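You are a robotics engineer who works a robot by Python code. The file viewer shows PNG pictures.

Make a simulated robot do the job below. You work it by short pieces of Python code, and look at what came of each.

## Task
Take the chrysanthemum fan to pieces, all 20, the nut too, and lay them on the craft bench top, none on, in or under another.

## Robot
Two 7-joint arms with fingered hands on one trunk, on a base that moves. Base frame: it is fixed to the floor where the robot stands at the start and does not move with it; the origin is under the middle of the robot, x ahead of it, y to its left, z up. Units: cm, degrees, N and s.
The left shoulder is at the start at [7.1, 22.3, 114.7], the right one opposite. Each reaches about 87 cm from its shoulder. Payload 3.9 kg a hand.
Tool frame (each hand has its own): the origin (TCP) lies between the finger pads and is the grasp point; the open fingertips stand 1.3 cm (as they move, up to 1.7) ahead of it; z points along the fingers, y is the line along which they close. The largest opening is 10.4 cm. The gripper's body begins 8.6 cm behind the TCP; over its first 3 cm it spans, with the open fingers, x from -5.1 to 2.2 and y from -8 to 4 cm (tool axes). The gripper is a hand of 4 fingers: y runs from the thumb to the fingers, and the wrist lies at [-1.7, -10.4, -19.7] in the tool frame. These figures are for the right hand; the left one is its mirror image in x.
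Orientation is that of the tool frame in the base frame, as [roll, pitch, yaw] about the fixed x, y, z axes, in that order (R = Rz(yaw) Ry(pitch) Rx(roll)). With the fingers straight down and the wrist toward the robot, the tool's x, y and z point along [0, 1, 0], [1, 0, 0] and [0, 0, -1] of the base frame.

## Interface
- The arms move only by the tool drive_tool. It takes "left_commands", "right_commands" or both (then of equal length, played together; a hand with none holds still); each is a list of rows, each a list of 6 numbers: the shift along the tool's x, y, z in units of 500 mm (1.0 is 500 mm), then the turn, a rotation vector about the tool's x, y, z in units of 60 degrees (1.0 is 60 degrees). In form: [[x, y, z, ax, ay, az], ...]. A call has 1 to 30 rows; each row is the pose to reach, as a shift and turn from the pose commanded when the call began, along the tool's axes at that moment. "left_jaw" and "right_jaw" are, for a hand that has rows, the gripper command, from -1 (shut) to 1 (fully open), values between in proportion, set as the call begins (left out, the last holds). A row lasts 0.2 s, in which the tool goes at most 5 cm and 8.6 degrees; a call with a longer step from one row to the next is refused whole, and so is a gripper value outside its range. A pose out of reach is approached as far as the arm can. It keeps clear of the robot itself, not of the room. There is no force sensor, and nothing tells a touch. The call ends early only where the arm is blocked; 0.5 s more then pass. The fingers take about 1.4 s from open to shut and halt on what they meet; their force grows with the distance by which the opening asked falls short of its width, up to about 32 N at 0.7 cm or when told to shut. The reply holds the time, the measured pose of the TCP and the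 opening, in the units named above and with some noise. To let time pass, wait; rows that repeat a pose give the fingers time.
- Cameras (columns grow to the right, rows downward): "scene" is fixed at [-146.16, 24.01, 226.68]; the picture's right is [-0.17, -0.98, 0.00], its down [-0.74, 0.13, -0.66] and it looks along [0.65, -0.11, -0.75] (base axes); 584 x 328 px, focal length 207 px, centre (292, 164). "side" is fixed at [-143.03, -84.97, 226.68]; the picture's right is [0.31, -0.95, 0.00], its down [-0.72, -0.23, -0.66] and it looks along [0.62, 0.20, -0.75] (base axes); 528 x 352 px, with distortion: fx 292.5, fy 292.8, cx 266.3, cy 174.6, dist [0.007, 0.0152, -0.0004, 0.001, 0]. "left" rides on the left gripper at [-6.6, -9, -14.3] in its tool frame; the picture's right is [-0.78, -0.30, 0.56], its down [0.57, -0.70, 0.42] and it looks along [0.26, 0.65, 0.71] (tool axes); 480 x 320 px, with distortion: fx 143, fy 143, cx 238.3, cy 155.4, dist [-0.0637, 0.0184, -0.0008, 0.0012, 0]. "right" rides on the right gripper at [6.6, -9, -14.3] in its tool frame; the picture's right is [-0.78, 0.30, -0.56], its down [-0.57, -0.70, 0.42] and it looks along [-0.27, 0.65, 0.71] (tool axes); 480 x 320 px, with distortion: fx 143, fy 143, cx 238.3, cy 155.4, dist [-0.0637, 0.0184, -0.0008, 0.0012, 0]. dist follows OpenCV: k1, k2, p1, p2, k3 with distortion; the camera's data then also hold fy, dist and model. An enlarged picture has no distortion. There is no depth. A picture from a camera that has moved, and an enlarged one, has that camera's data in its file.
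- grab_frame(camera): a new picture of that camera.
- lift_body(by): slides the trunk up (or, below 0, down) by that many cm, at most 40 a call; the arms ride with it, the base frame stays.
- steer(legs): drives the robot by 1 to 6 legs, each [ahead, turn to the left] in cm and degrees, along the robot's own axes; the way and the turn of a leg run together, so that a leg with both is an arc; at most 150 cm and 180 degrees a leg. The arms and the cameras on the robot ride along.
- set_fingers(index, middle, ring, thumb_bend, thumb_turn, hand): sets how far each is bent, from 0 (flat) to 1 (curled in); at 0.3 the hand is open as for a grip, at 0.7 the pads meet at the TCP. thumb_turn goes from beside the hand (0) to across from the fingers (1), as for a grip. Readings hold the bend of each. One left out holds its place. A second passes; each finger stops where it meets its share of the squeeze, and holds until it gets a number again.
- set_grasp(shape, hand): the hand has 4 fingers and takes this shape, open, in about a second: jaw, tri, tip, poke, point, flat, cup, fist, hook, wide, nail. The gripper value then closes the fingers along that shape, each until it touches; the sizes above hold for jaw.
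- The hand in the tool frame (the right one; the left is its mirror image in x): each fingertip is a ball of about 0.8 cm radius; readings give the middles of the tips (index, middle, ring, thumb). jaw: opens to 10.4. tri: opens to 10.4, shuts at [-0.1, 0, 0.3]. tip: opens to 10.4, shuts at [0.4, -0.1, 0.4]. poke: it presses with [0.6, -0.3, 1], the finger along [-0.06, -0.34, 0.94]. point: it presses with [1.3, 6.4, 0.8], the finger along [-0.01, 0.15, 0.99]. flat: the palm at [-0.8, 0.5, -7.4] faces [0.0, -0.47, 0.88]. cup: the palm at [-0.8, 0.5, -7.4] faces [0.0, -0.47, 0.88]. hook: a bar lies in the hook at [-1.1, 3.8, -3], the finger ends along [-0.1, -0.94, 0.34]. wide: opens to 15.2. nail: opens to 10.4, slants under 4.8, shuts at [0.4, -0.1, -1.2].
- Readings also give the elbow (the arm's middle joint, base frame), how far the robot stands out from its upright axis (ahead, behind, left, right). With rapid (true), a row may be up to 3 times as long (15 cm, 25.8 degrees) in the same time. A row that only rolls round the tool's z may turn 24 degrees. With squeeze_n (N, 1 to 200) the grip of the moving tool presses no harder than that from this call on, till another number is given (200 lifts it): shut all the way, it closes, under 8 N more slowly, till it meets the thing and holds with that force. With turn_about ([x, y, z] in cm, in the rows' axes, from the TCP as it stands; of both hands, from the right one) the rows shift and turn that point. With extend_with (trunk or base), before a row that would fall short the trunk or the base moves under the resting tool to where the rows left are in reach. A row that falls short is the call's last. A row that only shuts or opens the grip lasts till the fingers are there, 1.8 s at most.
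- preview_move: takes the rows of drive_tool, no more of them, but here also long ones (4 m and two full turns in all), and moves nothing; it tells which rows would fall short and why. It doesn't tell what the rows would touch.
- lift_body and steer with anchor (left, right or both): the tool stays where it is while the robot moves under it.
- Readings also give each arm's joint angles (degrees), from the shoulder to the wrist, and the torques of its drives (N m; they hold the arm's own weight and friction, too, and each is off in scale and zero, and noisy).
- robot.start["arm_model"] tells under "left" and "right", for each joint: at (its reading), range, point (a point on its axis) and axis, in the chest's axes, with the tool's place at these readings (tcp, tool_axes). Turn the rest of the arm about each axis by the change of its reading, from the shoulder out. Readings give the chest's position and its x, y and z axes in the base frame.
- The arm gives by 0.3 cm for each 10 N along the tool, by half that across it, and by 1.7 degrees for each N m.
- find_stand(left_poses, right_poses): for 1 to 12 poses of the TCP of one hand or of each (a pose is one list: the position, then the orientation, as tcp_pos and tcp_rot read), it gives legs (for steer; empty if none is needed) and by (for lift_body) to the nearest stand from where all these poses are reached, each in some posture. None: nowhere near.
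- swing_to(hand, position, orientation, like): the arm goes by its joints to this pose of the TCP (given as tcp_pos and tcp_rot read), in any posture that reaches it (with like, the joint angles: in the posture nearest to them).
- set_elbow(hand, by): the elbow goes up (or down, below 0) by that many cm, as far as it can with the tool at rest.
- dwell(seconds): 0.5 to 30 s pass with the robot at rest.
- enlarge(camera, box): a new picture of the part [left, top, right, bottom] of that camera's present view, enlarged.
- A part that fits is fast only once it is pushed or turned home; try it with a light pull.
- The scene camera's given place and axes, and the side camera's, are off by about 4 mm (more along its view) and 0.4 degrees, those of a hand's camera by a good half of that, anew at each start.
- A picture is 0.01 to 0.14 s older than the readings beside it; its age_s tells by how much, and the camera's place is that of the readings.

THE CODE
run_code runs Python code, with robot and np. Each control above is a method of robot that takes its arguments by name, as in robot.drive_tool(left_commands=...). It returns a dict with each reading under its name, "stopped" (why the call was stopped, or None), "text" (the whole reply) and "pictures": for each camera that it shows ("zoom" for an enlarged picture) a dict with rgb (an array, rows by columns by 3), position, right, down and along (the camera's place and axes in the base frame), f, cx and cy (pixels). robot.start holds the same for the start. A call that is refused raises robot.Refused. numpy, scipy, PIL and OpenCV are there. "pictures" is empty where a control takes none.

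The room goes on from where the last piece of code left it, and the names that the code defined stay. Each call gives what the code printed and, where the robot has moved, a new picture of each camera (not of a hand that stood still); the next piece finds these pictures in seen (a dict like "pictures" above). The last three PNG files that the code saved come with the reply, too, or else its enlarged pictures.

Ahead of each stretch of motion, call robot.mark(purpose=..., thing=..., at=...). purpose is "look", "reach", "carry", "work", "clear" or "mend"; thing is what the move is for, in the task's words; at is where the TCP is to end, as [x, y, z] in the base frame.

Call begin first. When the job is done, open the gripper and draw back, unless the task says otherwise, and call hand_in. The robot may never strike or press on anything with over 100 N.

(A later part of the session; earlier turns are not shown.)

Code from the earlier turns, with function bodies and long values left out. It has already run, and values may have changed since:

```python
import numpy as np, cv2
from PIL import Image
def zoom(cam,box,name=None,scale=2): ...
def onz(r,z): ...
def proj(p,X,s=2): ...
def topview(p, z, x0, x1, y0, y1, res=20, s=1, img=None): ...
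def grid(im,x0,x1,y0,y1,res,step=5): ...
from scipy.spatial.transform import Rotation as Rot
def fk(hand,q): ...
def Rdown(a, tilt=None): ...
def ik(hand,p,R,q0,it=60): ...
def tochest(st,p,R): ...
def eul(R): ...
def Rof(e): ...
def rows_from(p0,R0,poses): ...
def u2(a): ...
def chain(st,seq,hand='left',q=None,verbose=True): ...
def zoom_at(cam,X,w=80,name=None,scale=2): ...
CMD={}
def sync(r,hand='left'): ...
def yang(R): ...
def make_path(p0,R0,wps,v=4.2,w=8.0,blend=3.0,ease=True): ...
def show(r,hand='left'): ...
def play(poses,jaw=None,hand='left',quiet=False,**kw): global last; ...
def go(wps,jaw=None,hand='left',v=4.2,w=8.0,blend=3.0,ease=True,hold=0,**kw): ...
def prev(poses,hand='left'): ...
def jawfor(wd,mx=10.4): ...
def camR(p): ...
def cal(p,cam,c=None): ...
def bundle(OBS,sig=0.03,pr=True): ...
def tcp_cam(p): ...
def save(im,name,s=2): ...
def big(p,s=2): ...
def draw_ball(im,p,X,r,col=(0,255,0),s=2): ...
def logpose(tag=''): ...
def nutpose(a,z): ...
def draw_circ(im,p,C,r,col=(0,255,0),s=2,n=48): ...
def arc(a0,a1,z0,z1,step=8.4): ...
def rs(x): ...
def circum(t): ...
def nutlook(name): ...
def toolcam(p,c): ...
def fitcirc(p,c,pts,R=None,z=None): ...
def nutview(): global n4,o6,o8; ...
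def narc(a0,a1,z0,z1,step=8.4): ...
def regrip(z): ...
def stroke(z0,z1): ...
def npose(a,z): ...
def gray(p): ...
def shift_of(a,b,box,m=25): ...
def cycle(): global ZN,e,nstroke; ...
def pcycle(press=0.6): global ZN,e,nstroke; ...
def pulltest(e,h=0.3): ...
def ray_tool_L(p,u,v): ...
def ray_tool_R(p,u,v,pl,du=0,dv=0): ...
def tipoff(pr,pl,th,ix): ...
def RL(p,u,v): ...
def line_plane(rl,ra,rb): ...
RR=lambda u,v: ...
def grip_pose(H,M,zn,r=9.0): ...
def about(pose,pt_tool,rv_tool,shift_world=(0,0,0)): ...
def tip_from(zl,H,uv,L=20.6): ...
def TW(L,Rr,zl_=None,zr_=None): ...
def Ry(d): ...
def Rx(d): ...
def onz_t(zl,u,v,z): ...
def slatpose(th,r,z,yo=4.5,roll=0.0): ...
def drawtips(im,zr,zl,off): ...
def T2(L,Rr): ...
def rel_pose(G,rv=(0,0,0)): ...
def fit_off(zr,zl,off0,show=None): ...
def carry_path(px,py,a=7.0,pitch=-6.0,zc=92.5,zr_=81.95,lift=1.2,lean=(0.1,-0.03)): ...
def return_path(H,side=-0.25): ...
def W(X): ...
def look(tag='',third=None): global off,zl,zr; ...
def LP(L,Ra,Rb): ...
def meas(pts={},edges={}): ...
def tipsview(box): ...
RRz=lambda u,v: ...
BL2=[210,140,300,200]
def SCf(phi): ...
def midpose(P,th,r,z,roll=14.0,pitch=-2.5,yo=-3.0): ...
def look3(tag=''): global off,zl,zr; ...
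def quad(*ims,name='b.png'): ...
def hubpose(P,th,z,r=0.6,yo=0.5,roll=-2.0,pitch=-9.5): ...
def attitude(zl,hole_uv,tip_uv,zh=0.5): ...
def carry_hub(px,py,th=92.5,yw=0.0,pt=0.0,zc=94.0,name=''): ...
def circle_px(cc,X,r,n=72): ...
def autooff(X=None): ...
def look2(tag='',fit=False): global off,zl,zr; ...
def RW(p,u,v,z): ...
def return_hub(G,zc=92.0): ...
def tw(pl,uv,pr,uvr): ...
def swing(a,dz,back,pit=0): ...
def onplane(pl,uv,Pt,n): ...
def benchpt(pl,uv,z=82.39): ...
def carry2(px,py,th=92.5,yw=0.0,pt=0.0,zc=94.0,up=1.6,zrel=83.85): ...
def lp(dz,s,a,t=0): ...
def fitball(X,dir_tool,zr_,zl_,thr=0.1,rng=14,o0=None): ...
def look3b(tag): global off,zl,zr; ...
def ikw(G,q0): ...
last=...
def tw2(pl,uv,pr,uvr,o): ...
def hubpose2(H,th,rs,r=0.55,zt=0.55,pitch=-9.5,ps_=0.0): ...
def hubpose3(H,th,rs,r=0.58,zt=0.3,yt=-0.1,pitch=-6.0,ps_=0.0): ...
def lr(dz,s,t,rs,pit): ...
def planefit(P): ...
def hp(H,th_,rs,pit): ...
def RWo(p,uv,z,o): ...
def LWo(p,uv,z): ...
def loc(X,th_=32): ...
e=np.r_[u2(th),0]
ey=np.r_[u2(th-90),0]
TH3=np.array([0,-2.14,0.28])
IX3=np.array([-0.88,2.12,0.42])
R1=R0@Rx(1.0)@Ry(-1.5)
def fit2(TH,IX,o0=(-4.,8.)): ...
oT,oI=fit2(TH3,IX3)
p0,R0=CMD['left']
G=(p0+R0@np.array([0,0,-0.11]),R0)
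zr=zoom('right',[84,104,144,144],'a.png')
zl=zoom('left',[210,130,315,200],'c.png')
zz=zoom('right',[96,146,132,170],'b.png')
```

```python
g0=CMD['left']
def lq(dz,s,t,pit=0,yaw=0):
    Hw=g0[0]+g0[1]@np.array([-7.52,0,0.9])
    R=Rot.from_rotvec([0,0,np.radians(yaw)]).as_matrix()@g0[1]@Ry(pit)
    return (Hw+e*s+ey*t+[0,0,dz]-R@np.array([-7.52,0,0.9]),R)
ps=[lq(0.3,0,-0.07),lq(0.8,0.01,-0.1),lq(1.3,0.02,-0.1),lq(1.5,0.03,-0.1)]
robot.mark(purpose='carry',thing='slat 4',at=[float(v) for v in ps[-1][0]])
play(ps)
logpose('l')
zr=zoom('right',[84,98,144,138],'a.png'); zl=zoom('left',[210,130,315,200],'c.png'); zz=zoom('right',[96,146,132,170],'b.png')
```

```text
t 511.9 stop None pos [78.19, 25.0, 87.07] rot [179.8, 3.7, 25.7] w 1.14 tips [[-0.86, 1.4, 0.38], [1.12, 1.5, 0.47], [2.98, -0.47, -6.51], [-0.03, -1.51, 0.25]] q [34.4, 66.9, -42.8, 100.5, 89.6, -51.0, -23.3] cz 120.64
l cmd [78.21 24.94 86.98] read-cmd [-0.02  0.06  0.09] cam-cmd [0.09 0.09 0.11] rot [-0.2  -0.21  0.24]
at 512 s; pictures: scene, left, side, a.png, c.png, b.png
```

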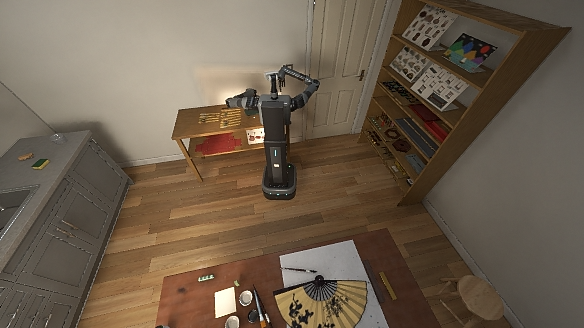

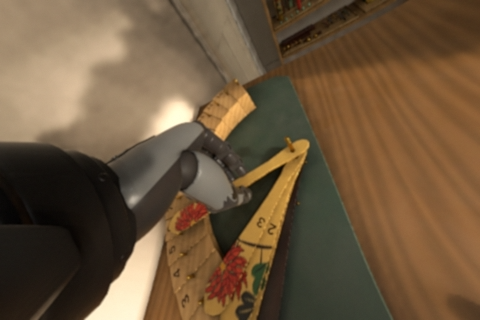

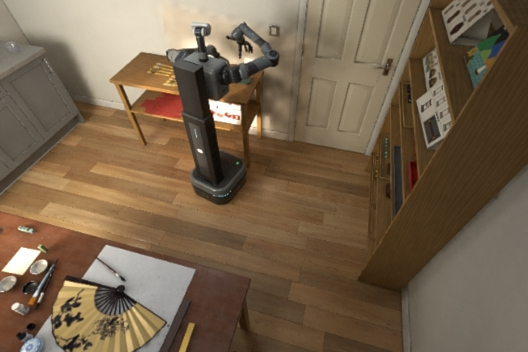

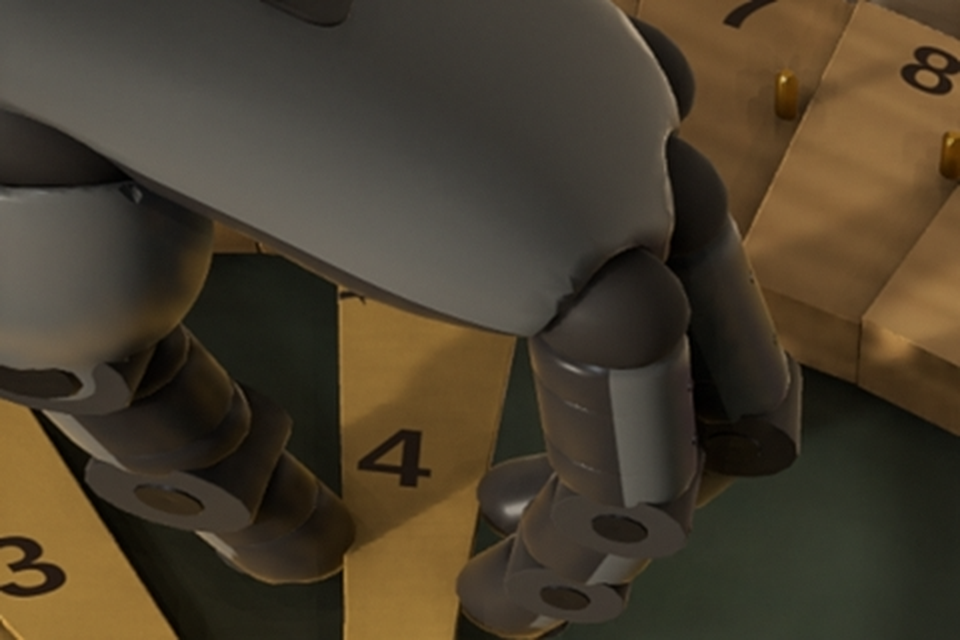

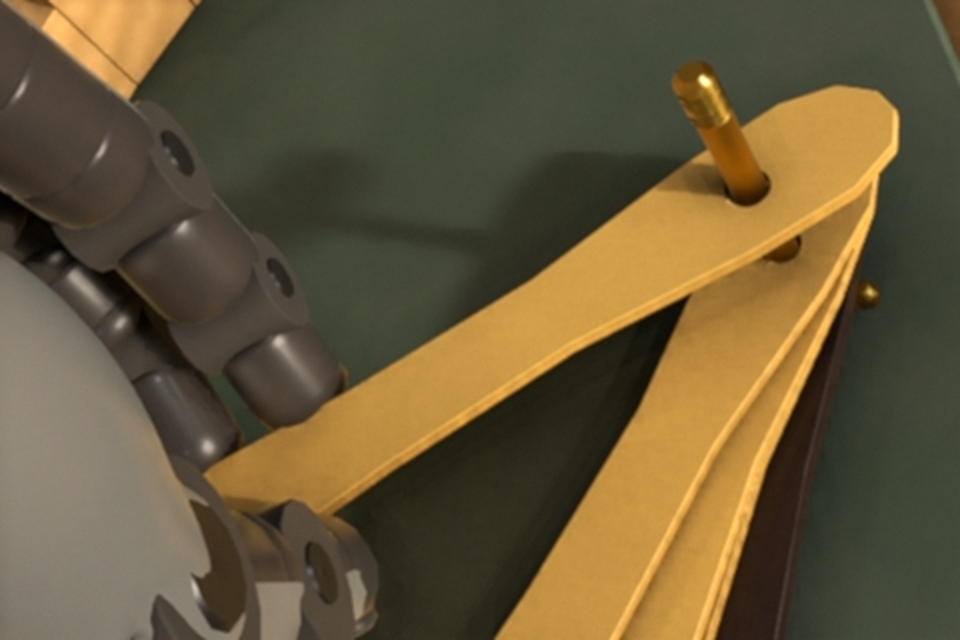

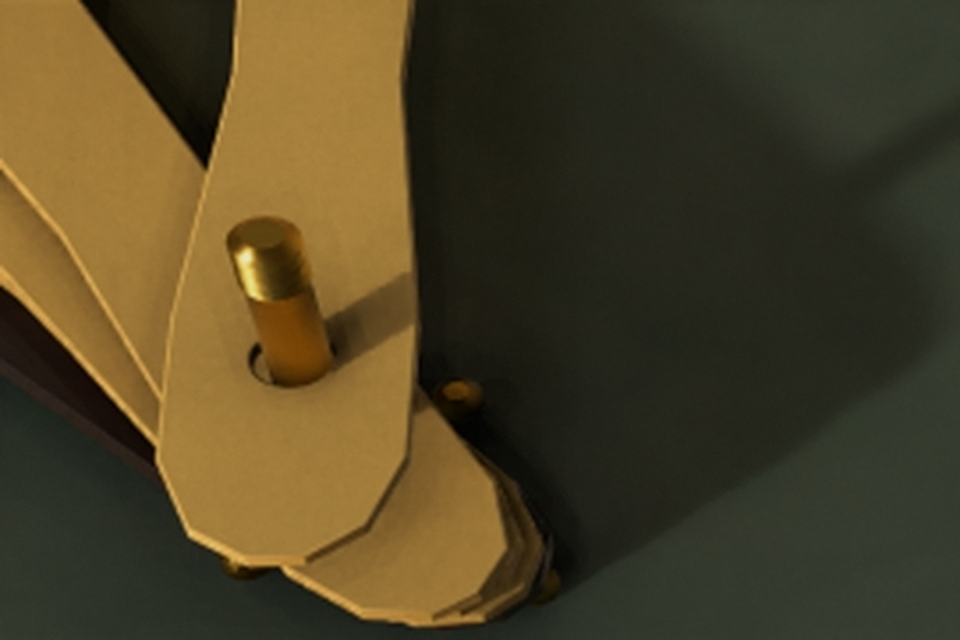

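```python
ps=[lq(2.0,0.03,-0.03),lq(2.55,0.04,-0.01),lq(2.8,0.04,0.0)]
robot.mark(purpose='carry',thing='slat 4',at=[float(v) for v in ps[-1][0]])
play(ps)
logpose('l')
zl=zoom('left',[275,130,314,156],'c.png'); zz=zoom('right',[96,146,132,170],'b.png')
```

```text
t 512.9 stop None pos [78.2, 24.98, 88.35] rot [179.8, 3.7, 25.7] w 1.14 tips [[-0.86, 1.4, 0.38], [1.12, 1.5, 0.47], [2.98, -0.47, -6.51], [-0.03, -1.51, 0.25]] q [34.9, 67.8, -42.0, 101.6, 90.1, -52.0, -22.5] cz 120.64
l cmd [78.26 24.86 88.28] read-cmd [-0.06  0.12  0.07] cam-cmd [0.1  0.13 0.06] rot [-0.21 -0.25  0.33]
at 513 s; pictures: scene, left, side, c.png, b.png
```

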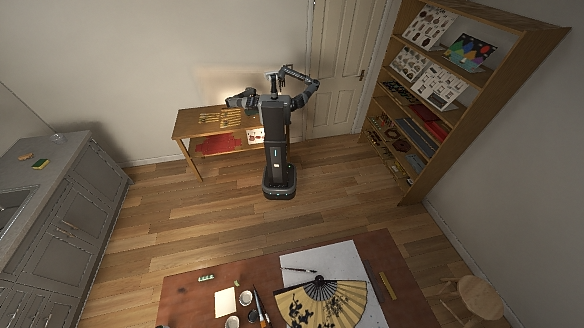

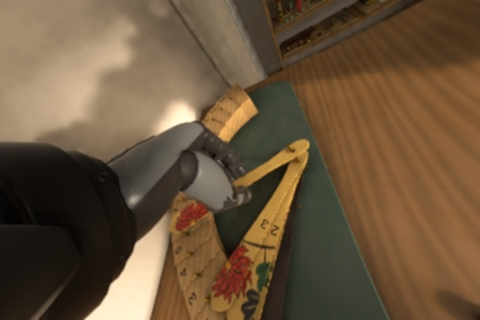

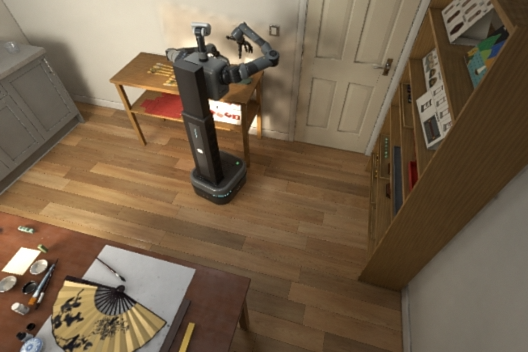

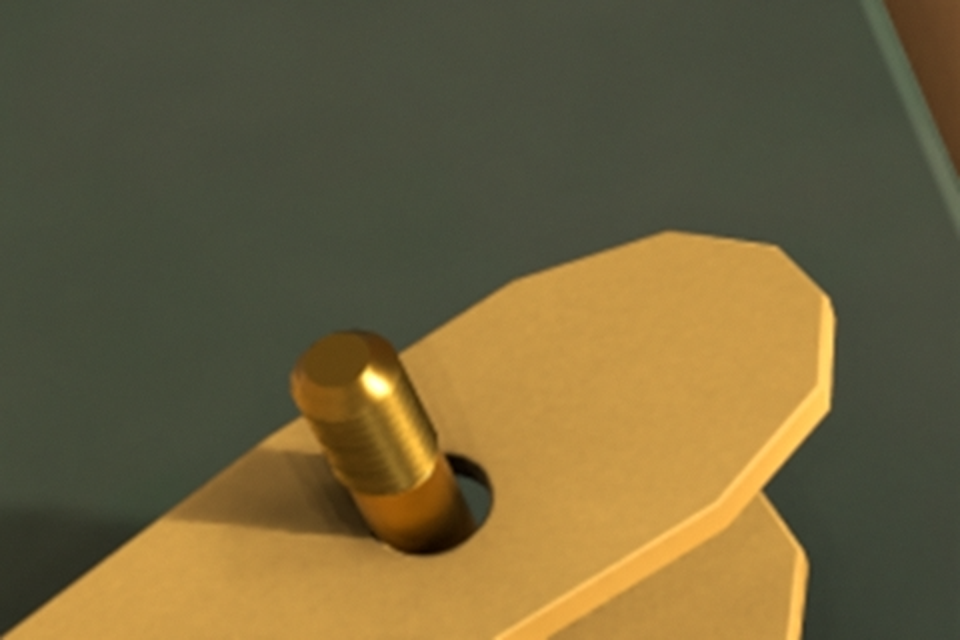

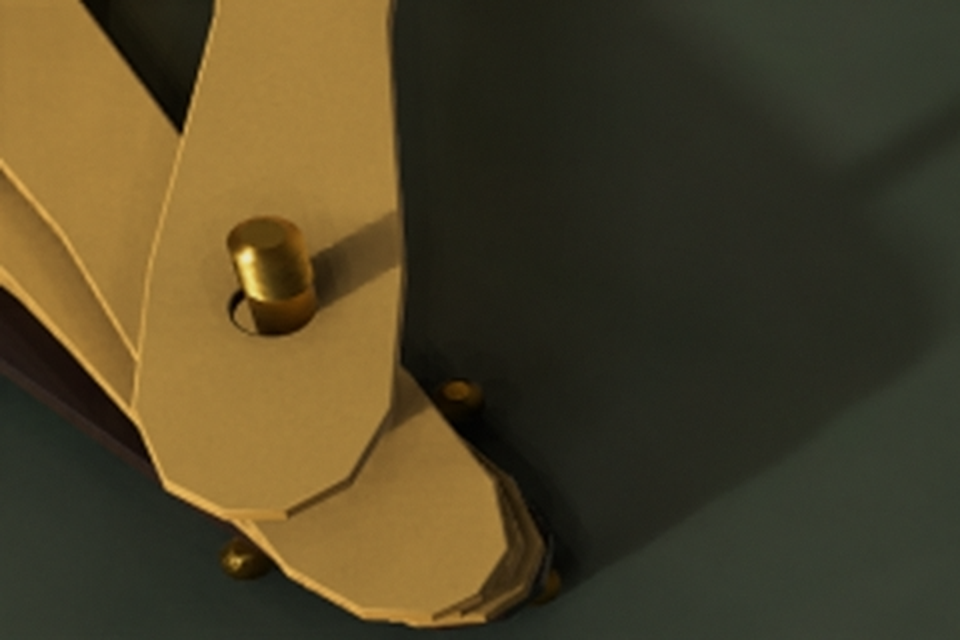

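```python
ps=[lq(2.85,0.10,0.11),lq(3.0,0.10,0.11),lq(3.4,0.11,0.11),lq(3.85,0.11,0.11)]
robot.mark(purpose='carry',thing='slat 4',at=[float(v) for v in ps[-1][0]])
play(ps)
logpose('l')
zl=zoom('left',[275,130,314,156],'c.png'); zz=zoom('right',[96,146,132,170],'b.png'); zl2=zoom('left',[130,120,340,260],'a.png')
```

```text
t 514.0 stop None pos [78.35, 24.67, 89.35] rot [179.7, 3.7, 25.7] w 1.12 tips [[-0.86, 1.4, 0.38], [1.12, 1.5, 0.47], [2.98, -0.47, -6.51], [-0.03, -1.51, 0.25]] q [35.8, 68.0, -41.5, 101.7, 90.5, -53.0, -21.9] cz 120.64
l cmd [78.38 24.79 89.33] read-cmd [-0.03 -0.12  0.02] cam-cmd [ 0.08 -0.05  0.17] rot [-0.17 -0.24  0.3 ]
at 514 s; pictures: scene, left, side, c.png, b.png, a.png
```

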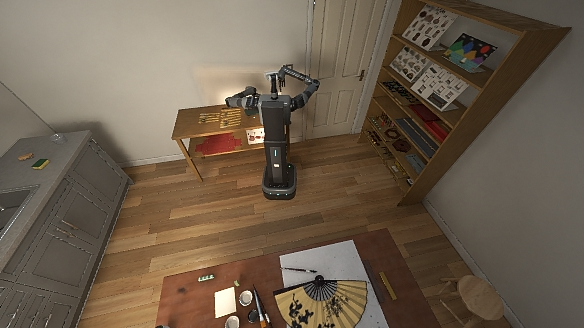

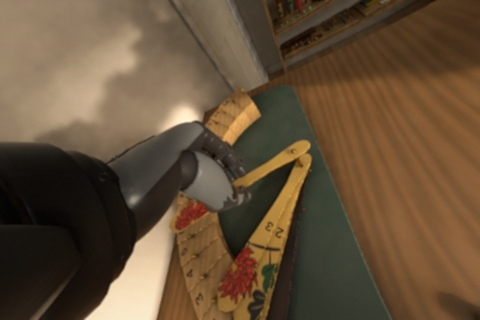

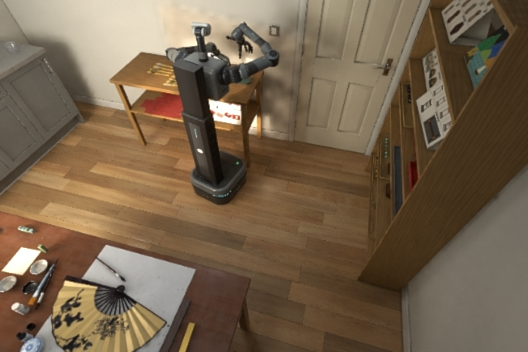

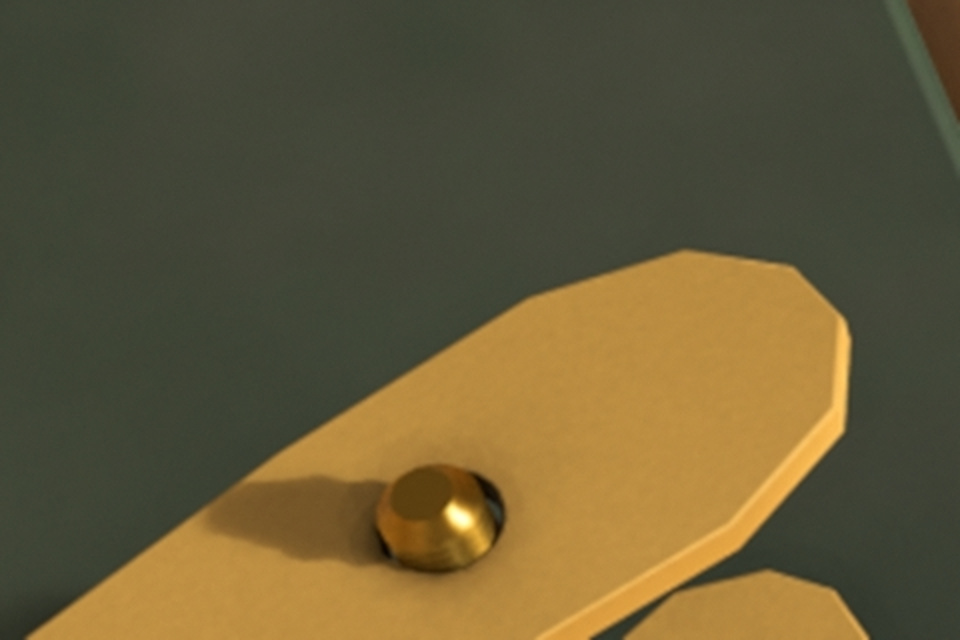

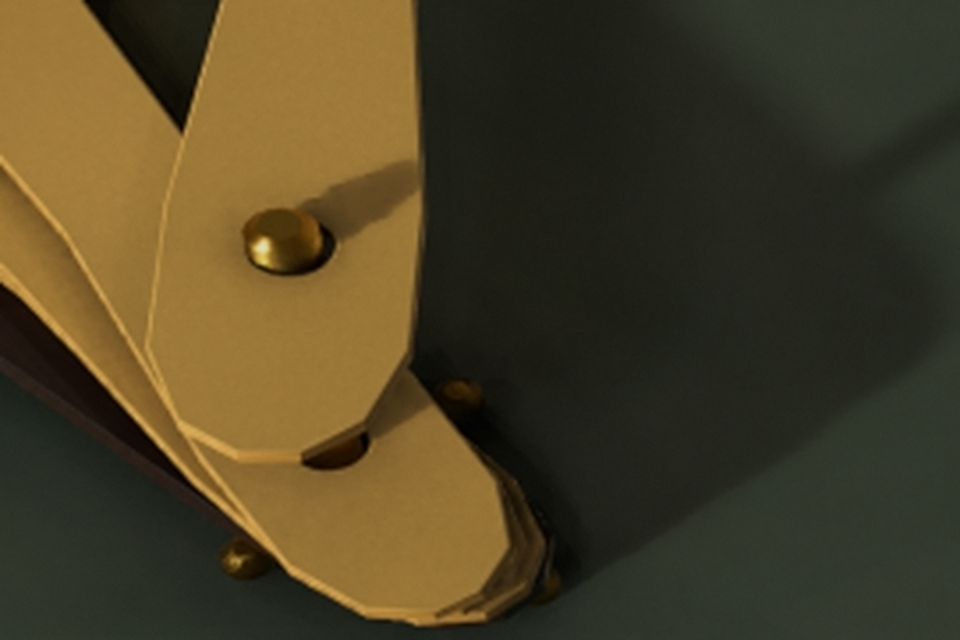

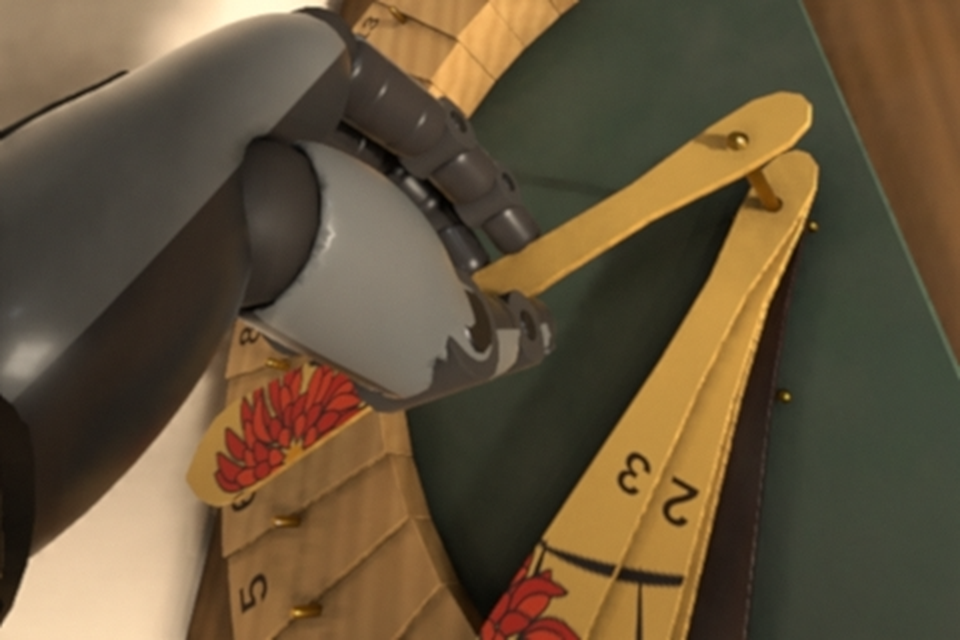

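```python
Hh4,yw,pt=attitude(zl2,(738,141),(187,487),zh=0.85)
ps=carry2(57.5,84.7,94.5,yw,pt,zc=94.0,up=1.0,zrel=83.7)
robot.mark(purpose='carry',thing='slat 4',at=[float(v) for v in ps[-1][0]])
play(ps)
logpose('p')
zl2=zoom('left',[120,100,360,260],'a.png')
print(benchpt(zl2,(0,0)))
```

```text
hole [-7.53 -0.12  0.85] tip [13.02 -0.54 -0.51] yaw -1.2 tip down -3.8
22 tip max x 96.4 tip z [89.4 93.4 92.7 91.6 90.4 89.3 84.7 82.7] [array([0. , 0. , 0.5]), array([-0.1,  0.2,  1.5]), array([-0.6,  1.8,  2.9]), array([-1.4,  4. ,  4.3])]
t 519.5 stop None pos [57.57, 84.67, 83.76] rot [-179.8, 5.2, 93.3] w 1.11 tips [[-0.86, 1.4, 0.38], [1.12, 1.5, 0.47], [2.98, -0.47, -6.51], [-0.03, -1.51, 0.25]] q [-22.0, 56.4, 43.4, 62.4, 82.8, -65.3, -41.8] cz 120.67
p cmd [57.5 84.7 83.7] read-cmd [ 0.07 -0.03  0.06] cam-cmd [0.15 0.08 0.21] rot [0.09 0.06 0.07]
[194.  178.   82.4]
at 519 s; pictures: scene, left, side, a.png
```

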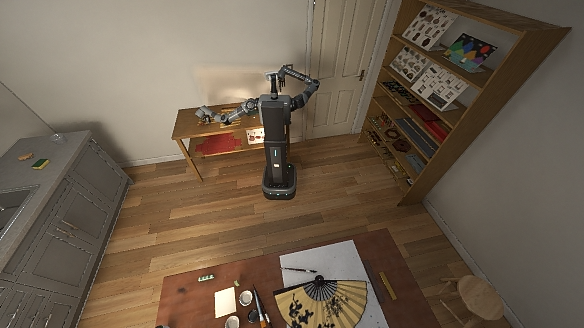

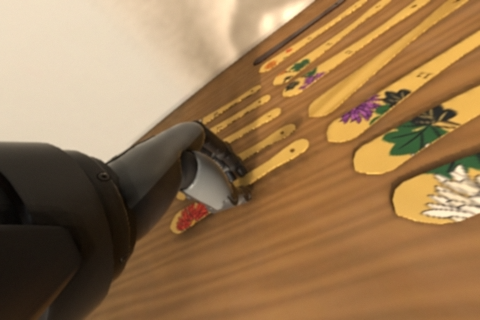

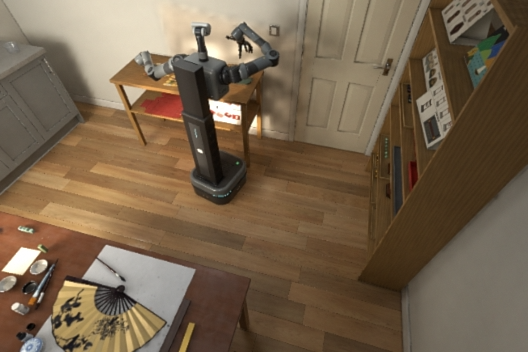

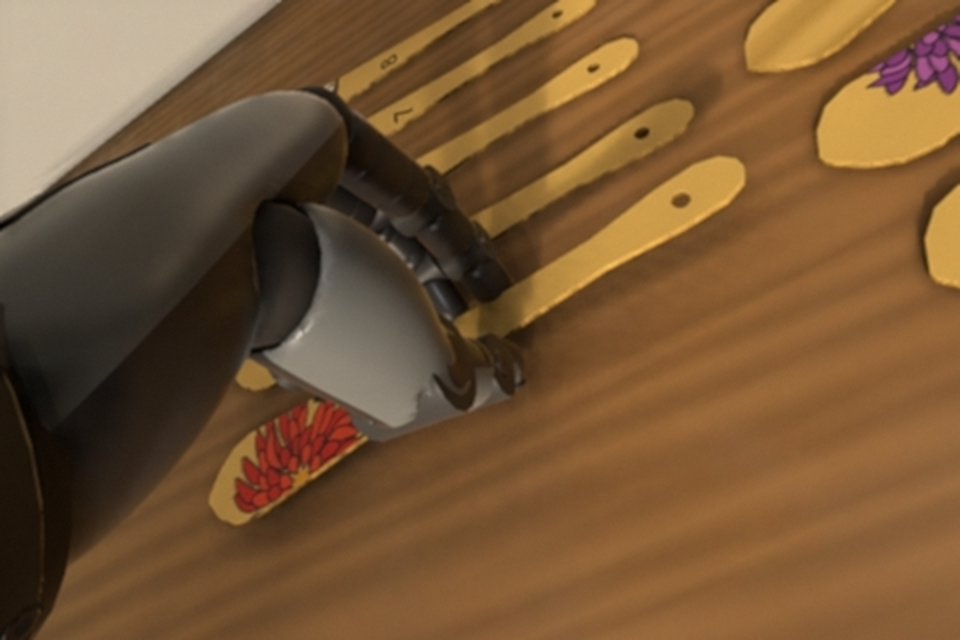

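```python
G=CMD['left']
robot.mark(purpose='clear',thing='slat 4',at=[57.5,80.0,95.0])
play([G,G],jaw=jawfor(2.9),quiet=True)
go([(G[0]+[0,0,2.5],G[1],1.6),(np.array([59.5,78.0,95.0]),Rdown(-2)@Ry(-6),4.2)],blend=1.5)
zl2=zoom('left',[120,100,360,260],'a.png'); zz=zoom('right',[96,146,132,170],'b.png'); zw=zoom('right',[10,60,160,180],'c.png')
```

```text
t 522.6 stop None pos [59.61, 77.91, 94.75] rot [-180.0, 5.7, 88.2] w 2.76 tips [[-0.93, 2.21, 0.42], [1.17, 2.07, 0.32], [2.98, -0.72, -5.41], [0.02, -2.41, 0.28]] q [-32.8, 57.0, 51.8, 87.6, 84.3, -73.1, -25.8] cz 120.64
at 523 s; pictures: scene, left, side, a.png, b.png, c.png
```

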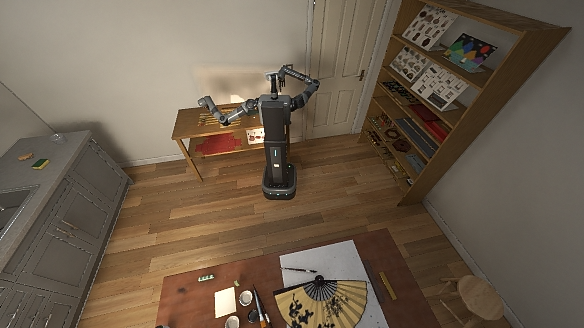

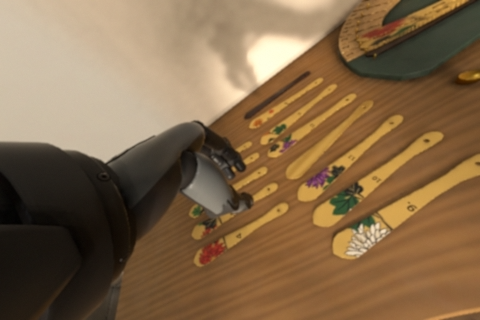

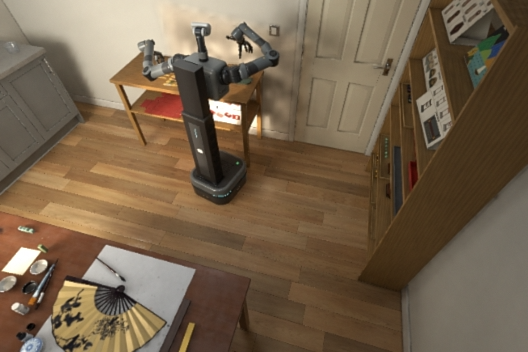

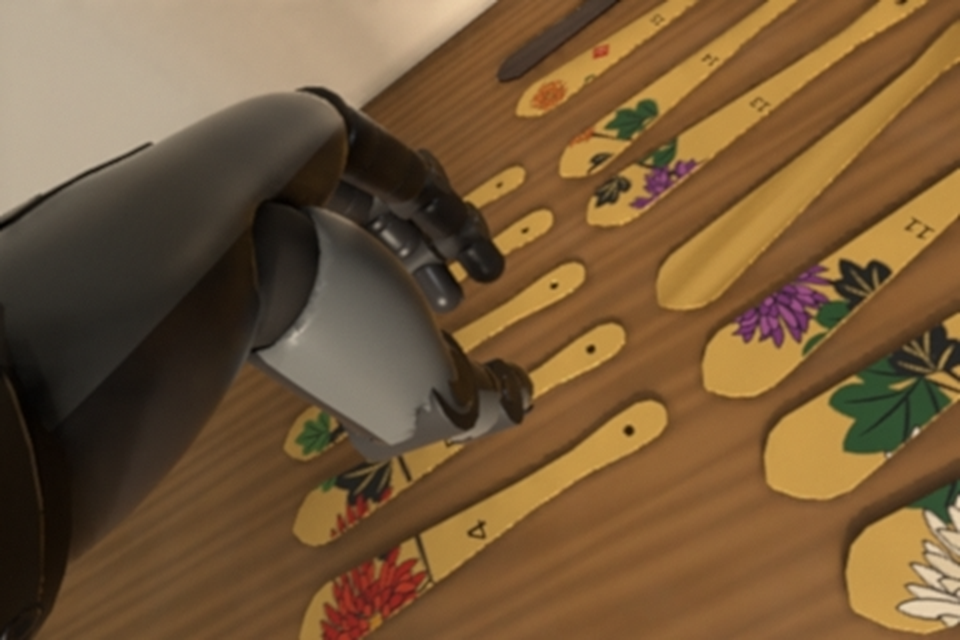

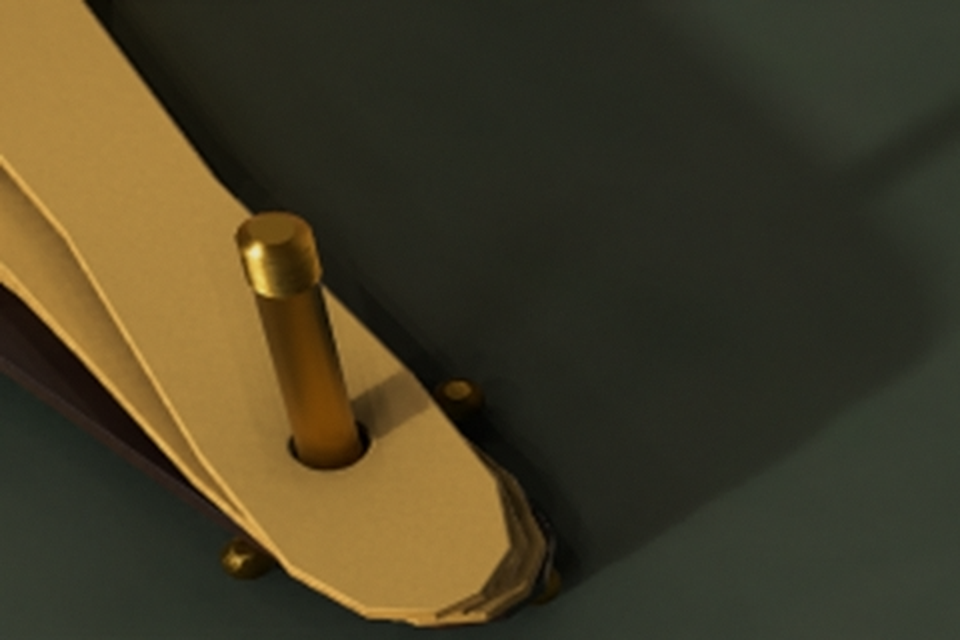

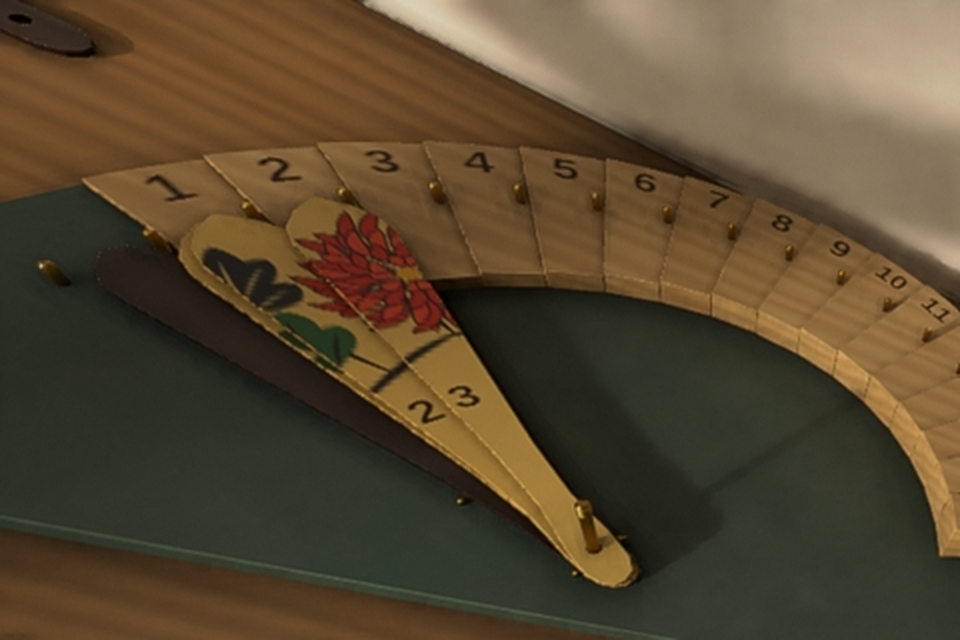

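```python
b4=RW(zz,316,435,85.02); print('slat4 hole by RW',b4)
h3=RW(zz,329,443,84.78); t3=RW(zw,312,197,84.8); t2=RW(zw,205,218,84.45); tg=RW(zw,100,256,83.7)
print(h3,t3,t2,tg,[np.degrees(np.arctan2(*(t-h3)[1::-1])).round(1) for t in (t3,t2,tg)],np.linalg.norm(t3-h3))
H3=np.array([71.42,21.60,84.76])+ (h3-b4)*[1,1,0]
th=58.0
G=hubpose3(H3,th-1.0,0.0,r=0.6,zt=0.5,yt=-0.08,pitch=-8.5); print(H3,G[0])
top=G[0]+[0,0,10.5]
rpy=Rot.from_matrix(G[1]).as_euler('xyz',degrees=True); print(top,rpy)
```

```text
slat4 hole by RW [71.79 21.72 85.02]
[71.84 21.67 84.78] [82.88 39.17 84.8 ] [79.96 40.74 84.45] [76.91 41.91 83.7 ] [np.float64(57.8), np.float64(66.9), np.float64(75.9)] 20.69135085005326
[71.47 21.55 84.76] [71.8860638  22.07592438 85.16828234]
[71.8860638  22.07592438 95.66828234] [178.    8.5  57. ]
at 523 s; pictures: none, as the robot has not moved
```

```python
def swing_hub(G,h=11.0,like=[15,65,-32,122,58,-52,15]):
    global last
    top=G[0]+[0,0,h]; rpy=Rot.from_matrix(G[1]).as_euler('xyz',degrees=True)
    last=robot.swing_to(hand='left',position=[float(v) for v in top],orientation=[float(v) for v in rpy],like=like)
    show(last); CMD['left']=(top,G[1])
    assert np.linalg.norm(np.array(last['left_tcp_pos'])-top)<0.6
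robot.mark(purpose='reach',thing='slat 3',at=[float(v) for v in G[0]])
swing_hub(G)
go([(G[0]+[0,0,2.0],G[1],2.6),(G[0]+[0,0,0.45],G[1],0.7)],jaw=jawfor(3.6),blend=0.5)
oT,oI=look3b('s3')
```

```text
t 525.0 stop None pos [71.86, 22.11, 96.06] rot [178.0, 8.6, 57.2] w 2.76 tips [[-0.95, 2.34, 0.39], [1.17, 2.07, 0.32], [2.98, -0.72, -5.41], [0.02, -2.41, 0.28]] q [11.2, 55.3, -15.1, 128.9, 52.2, -70.0, 27.1] cz 120.55
t 526.9 stop None pos [72.12, 21.98, 85.56] rot [178.0, 8.7, 57.2] w 3.31 tips [[-0.83, 2.59, 0.35], [1.03, 2.61, 0.44], [2.98, -0.72, -5.41], [0.03, -2.56, 0.24]] q [5.5, 49.9, -23.6, 120.0, 42.3, -57.9, 22.3] cz 120.56
s3 cmd [71.89 22.08 85.62] read-cmd [ 0.23 -0.1  -0.06] cam-cmd [ 0.26  0.04 -0.03] rot [-0.21  0.09  0.12]
(np.float64(21.729795932073195), array([1., 6.])) (np.float64(28.0), array([0., 5.]))
at 527 s; pictures: scene, left, side, c.png, a.png
```

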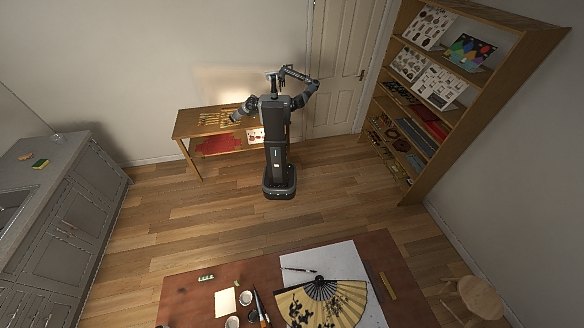

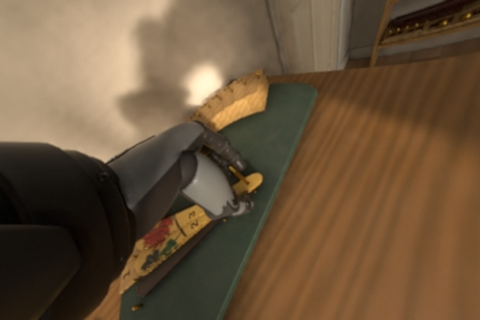

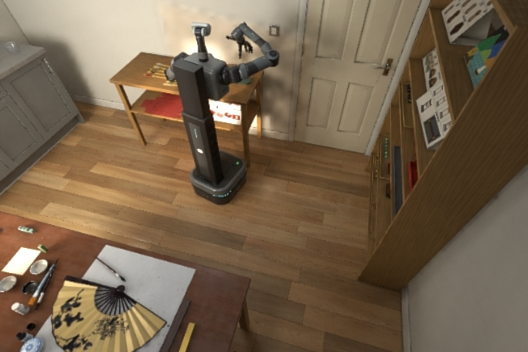

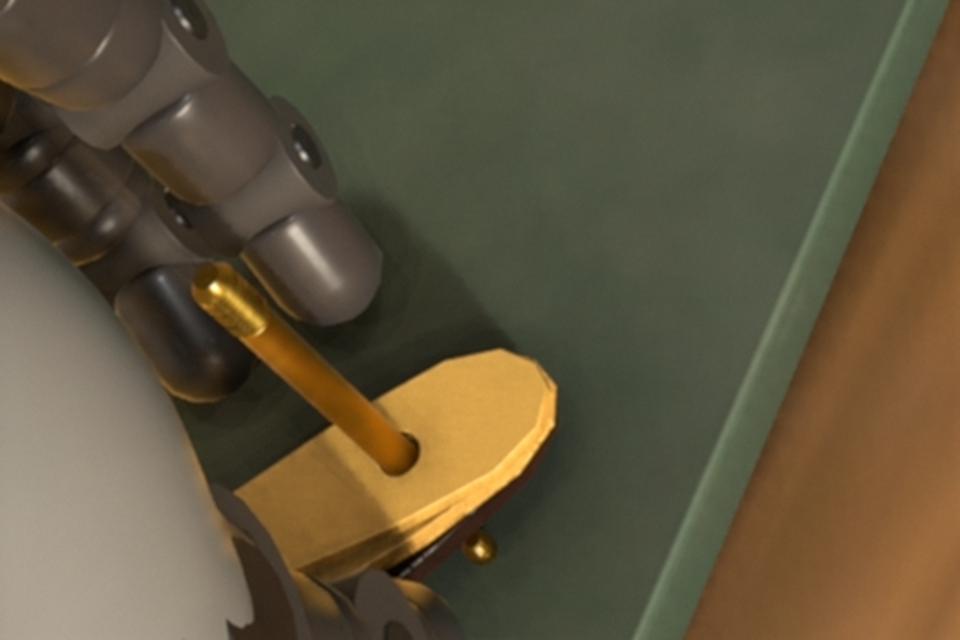

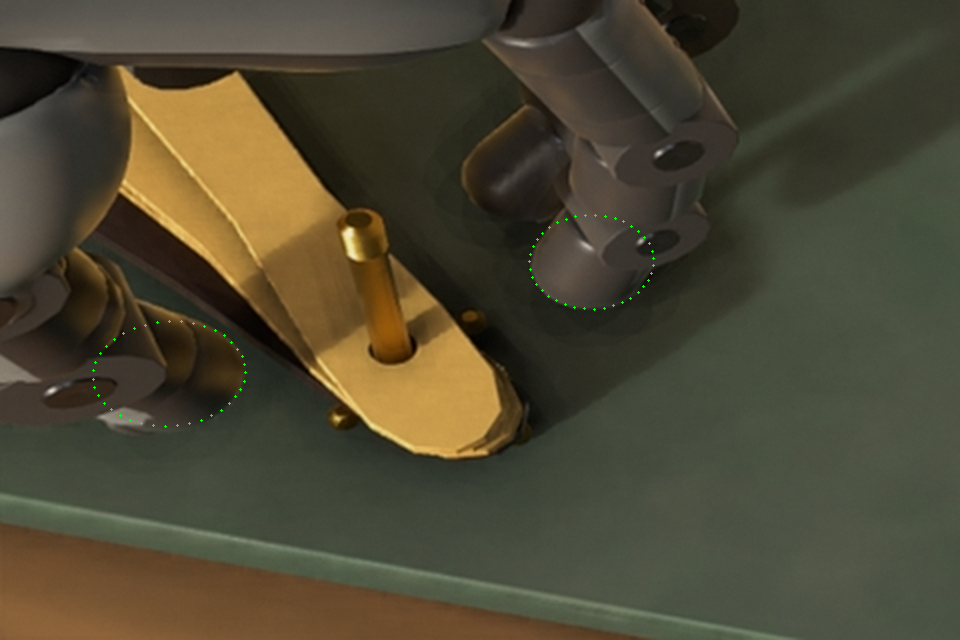

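```python
zp=zoom('left',[230,165,275,195],'c.png'); zq=zoom('right',[96,152,126,172],'a.png')
for o in (oT,oI):
    print(tw2(zl,(399,454),zr,(392,348),o), tw2(zl,(208,278),zr,(360,219),o), tw2(zl,(481,546),zr,(342,417),o))
off=oT
m=meas({},{'L':((380,533),(300,335),(345,400)),'R':((280,465),(330,195),(400,262)),'R2':((410,381),(420,285),(470,340))})
```

```text
(array([-0.73, -0.27,  0.88]), [0.06, 0.06], array([71.22, 21.49, 84.85])) (array([-1.22,  0.06, -3.46]), [0.07, 0.07], array([71.46, 21.53, 89.22])) (array([-0.8 , -1.25,  2.1 ]), [0.06, 0.06], array([70.3 , 21.79, 83.62]))
(array([-0.73, -0.26,  0.9 ]), [0.05, 0.05], array([71.23, 21.48, 84.83])) (array([-1.22,  0.06, -3.45]), [0.06, 0.06], array([71.46, 21.52, 89.21])) (array([-0.8 , -1.24,  2.13]), [0.05, 0.05], array([70.3 , 21.78, 83.59]))
L [-0.2  -1.07  0.87] [70.83 22.36 84.75]
R [0.83 0.57 1.02] [72.76 22.31 84.51]
R2 [-1.17  0.66  1.19] [71.75 20.58 84.64]
at 527 s; pictures: c.png, a.png
```

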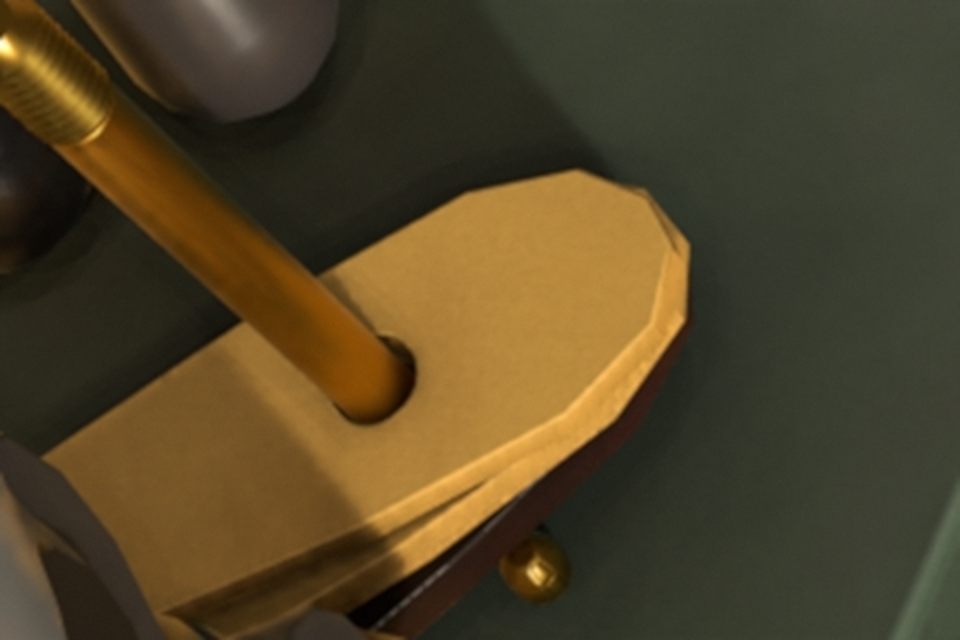

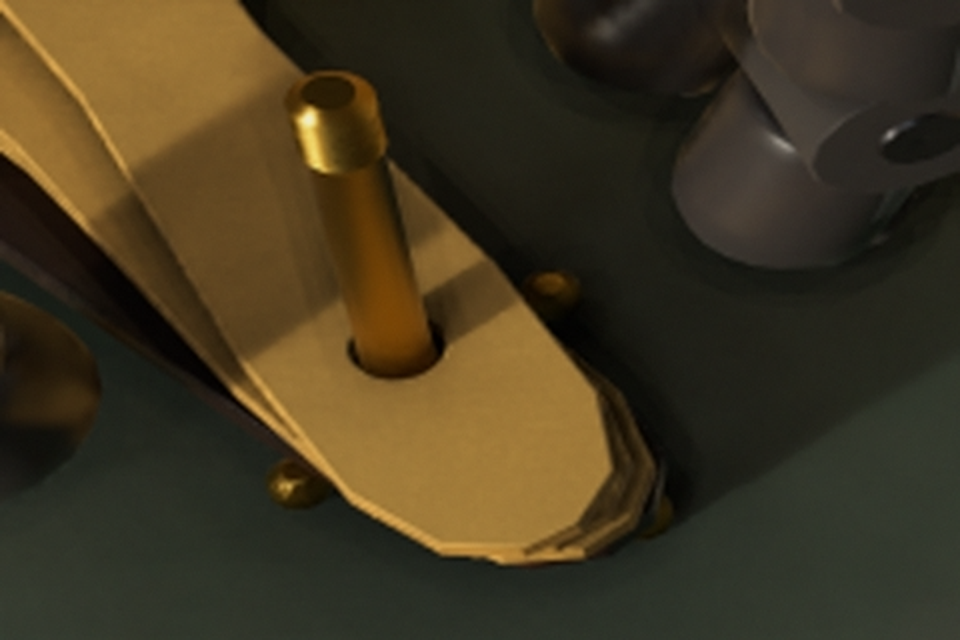

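```python
for o in (oT,):
    P={}
    for k,(a,b) in {'hole':((373,379),(397,346)),'L1':((563,411),(349,497)),'L2':((651,322),(440,543)),'L3':((671,245),(528,545)),'R1':((648,199),(574,520)),'R2':((578,169),(612,472)),'R3':((468,192),(597,394))}.items():
        X,er,Wd=tw2(zp,a,zq,b,o); P[k]=X; print(k,X,er,Wd)
    c=planefit(P)
```

```text
hole [-0.71 -0.25  0.89] [0.07, 0.07] [71.25 21.49 84.83]
L1 [-1.74 -1.08  0.95] [0.03, 0.03] [69.99 21.08 84.9 ]
L2 [-2.39 -0.82  1.07] [0.06, 0.06] [69.85 20.38 84.89]
L3 [-2.66 -0.39  1.2 ] [0.07, 0.07] [70.06 19.91 84.81]
R1 [-2.65 -0.06  1.16] [0.08, 0.08] [70.35 19.74 84.86]
R2 [-2.37  0.34  1.15] [0.05, 0.05] [70.84 19.76 84.84]
R3 [-1.69  0.6   1.08] [0.05, 0.05] [71.43 20.2  84.82]
z = -0.147 x + 0.074 y + 0.791  pitch -8.3  roll 4.2
at 527 s; pictures: none, as the robot has not moved
```

```python
def setgrip(Hm,Ht,rv=(0,0,0)):
    p0,R0=CMD['left']; Hw=p0+R0@np.array(Hm,float); R1=R0@Rot.from_rotvec(np.radians(rv)).as_matrix()
    return (Hw-R1@np.array(Ht,float),R1)
G=setgrip((-0.72,-0.26,0.89),(-0.52,-0.1,0.52),(1,0,0))
robot.mark(purpose='reach',thing='slat 3',at=[float(v) for v in G[0]])
play([G,G],jaw=jawfor(3.6))
oT,oI=look3b('s3')
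```

```text
t 527.5 stop None pos [71.83, 21.79, 85.17] rot [178.9, 8.6, 57.2] w 3.31 tips [[-0.83, 2.59, 0.35], [1.03, 2.61, 0.44], [2.98, -0.72, -5.41], [0.03, -2.56, 0.24]] q [5.9, 49.6, -24.5, 119.8, 41.8, -58.7, 22.8] cz 120.55
s3 cmd [71.63 21.94 85.28] read-cmd [ 0.2  -0.15 -0.11] cam-cmd [ 0.1  -0.01 -0.12] rot [-0.09  0.04  0.32]
(np.float64(14.599638648001736), array([4., 1.])) (np.float64(28.0), array([5., 1.]))
at 528 s; pictures: scene, left, side, c.png, a.png
```

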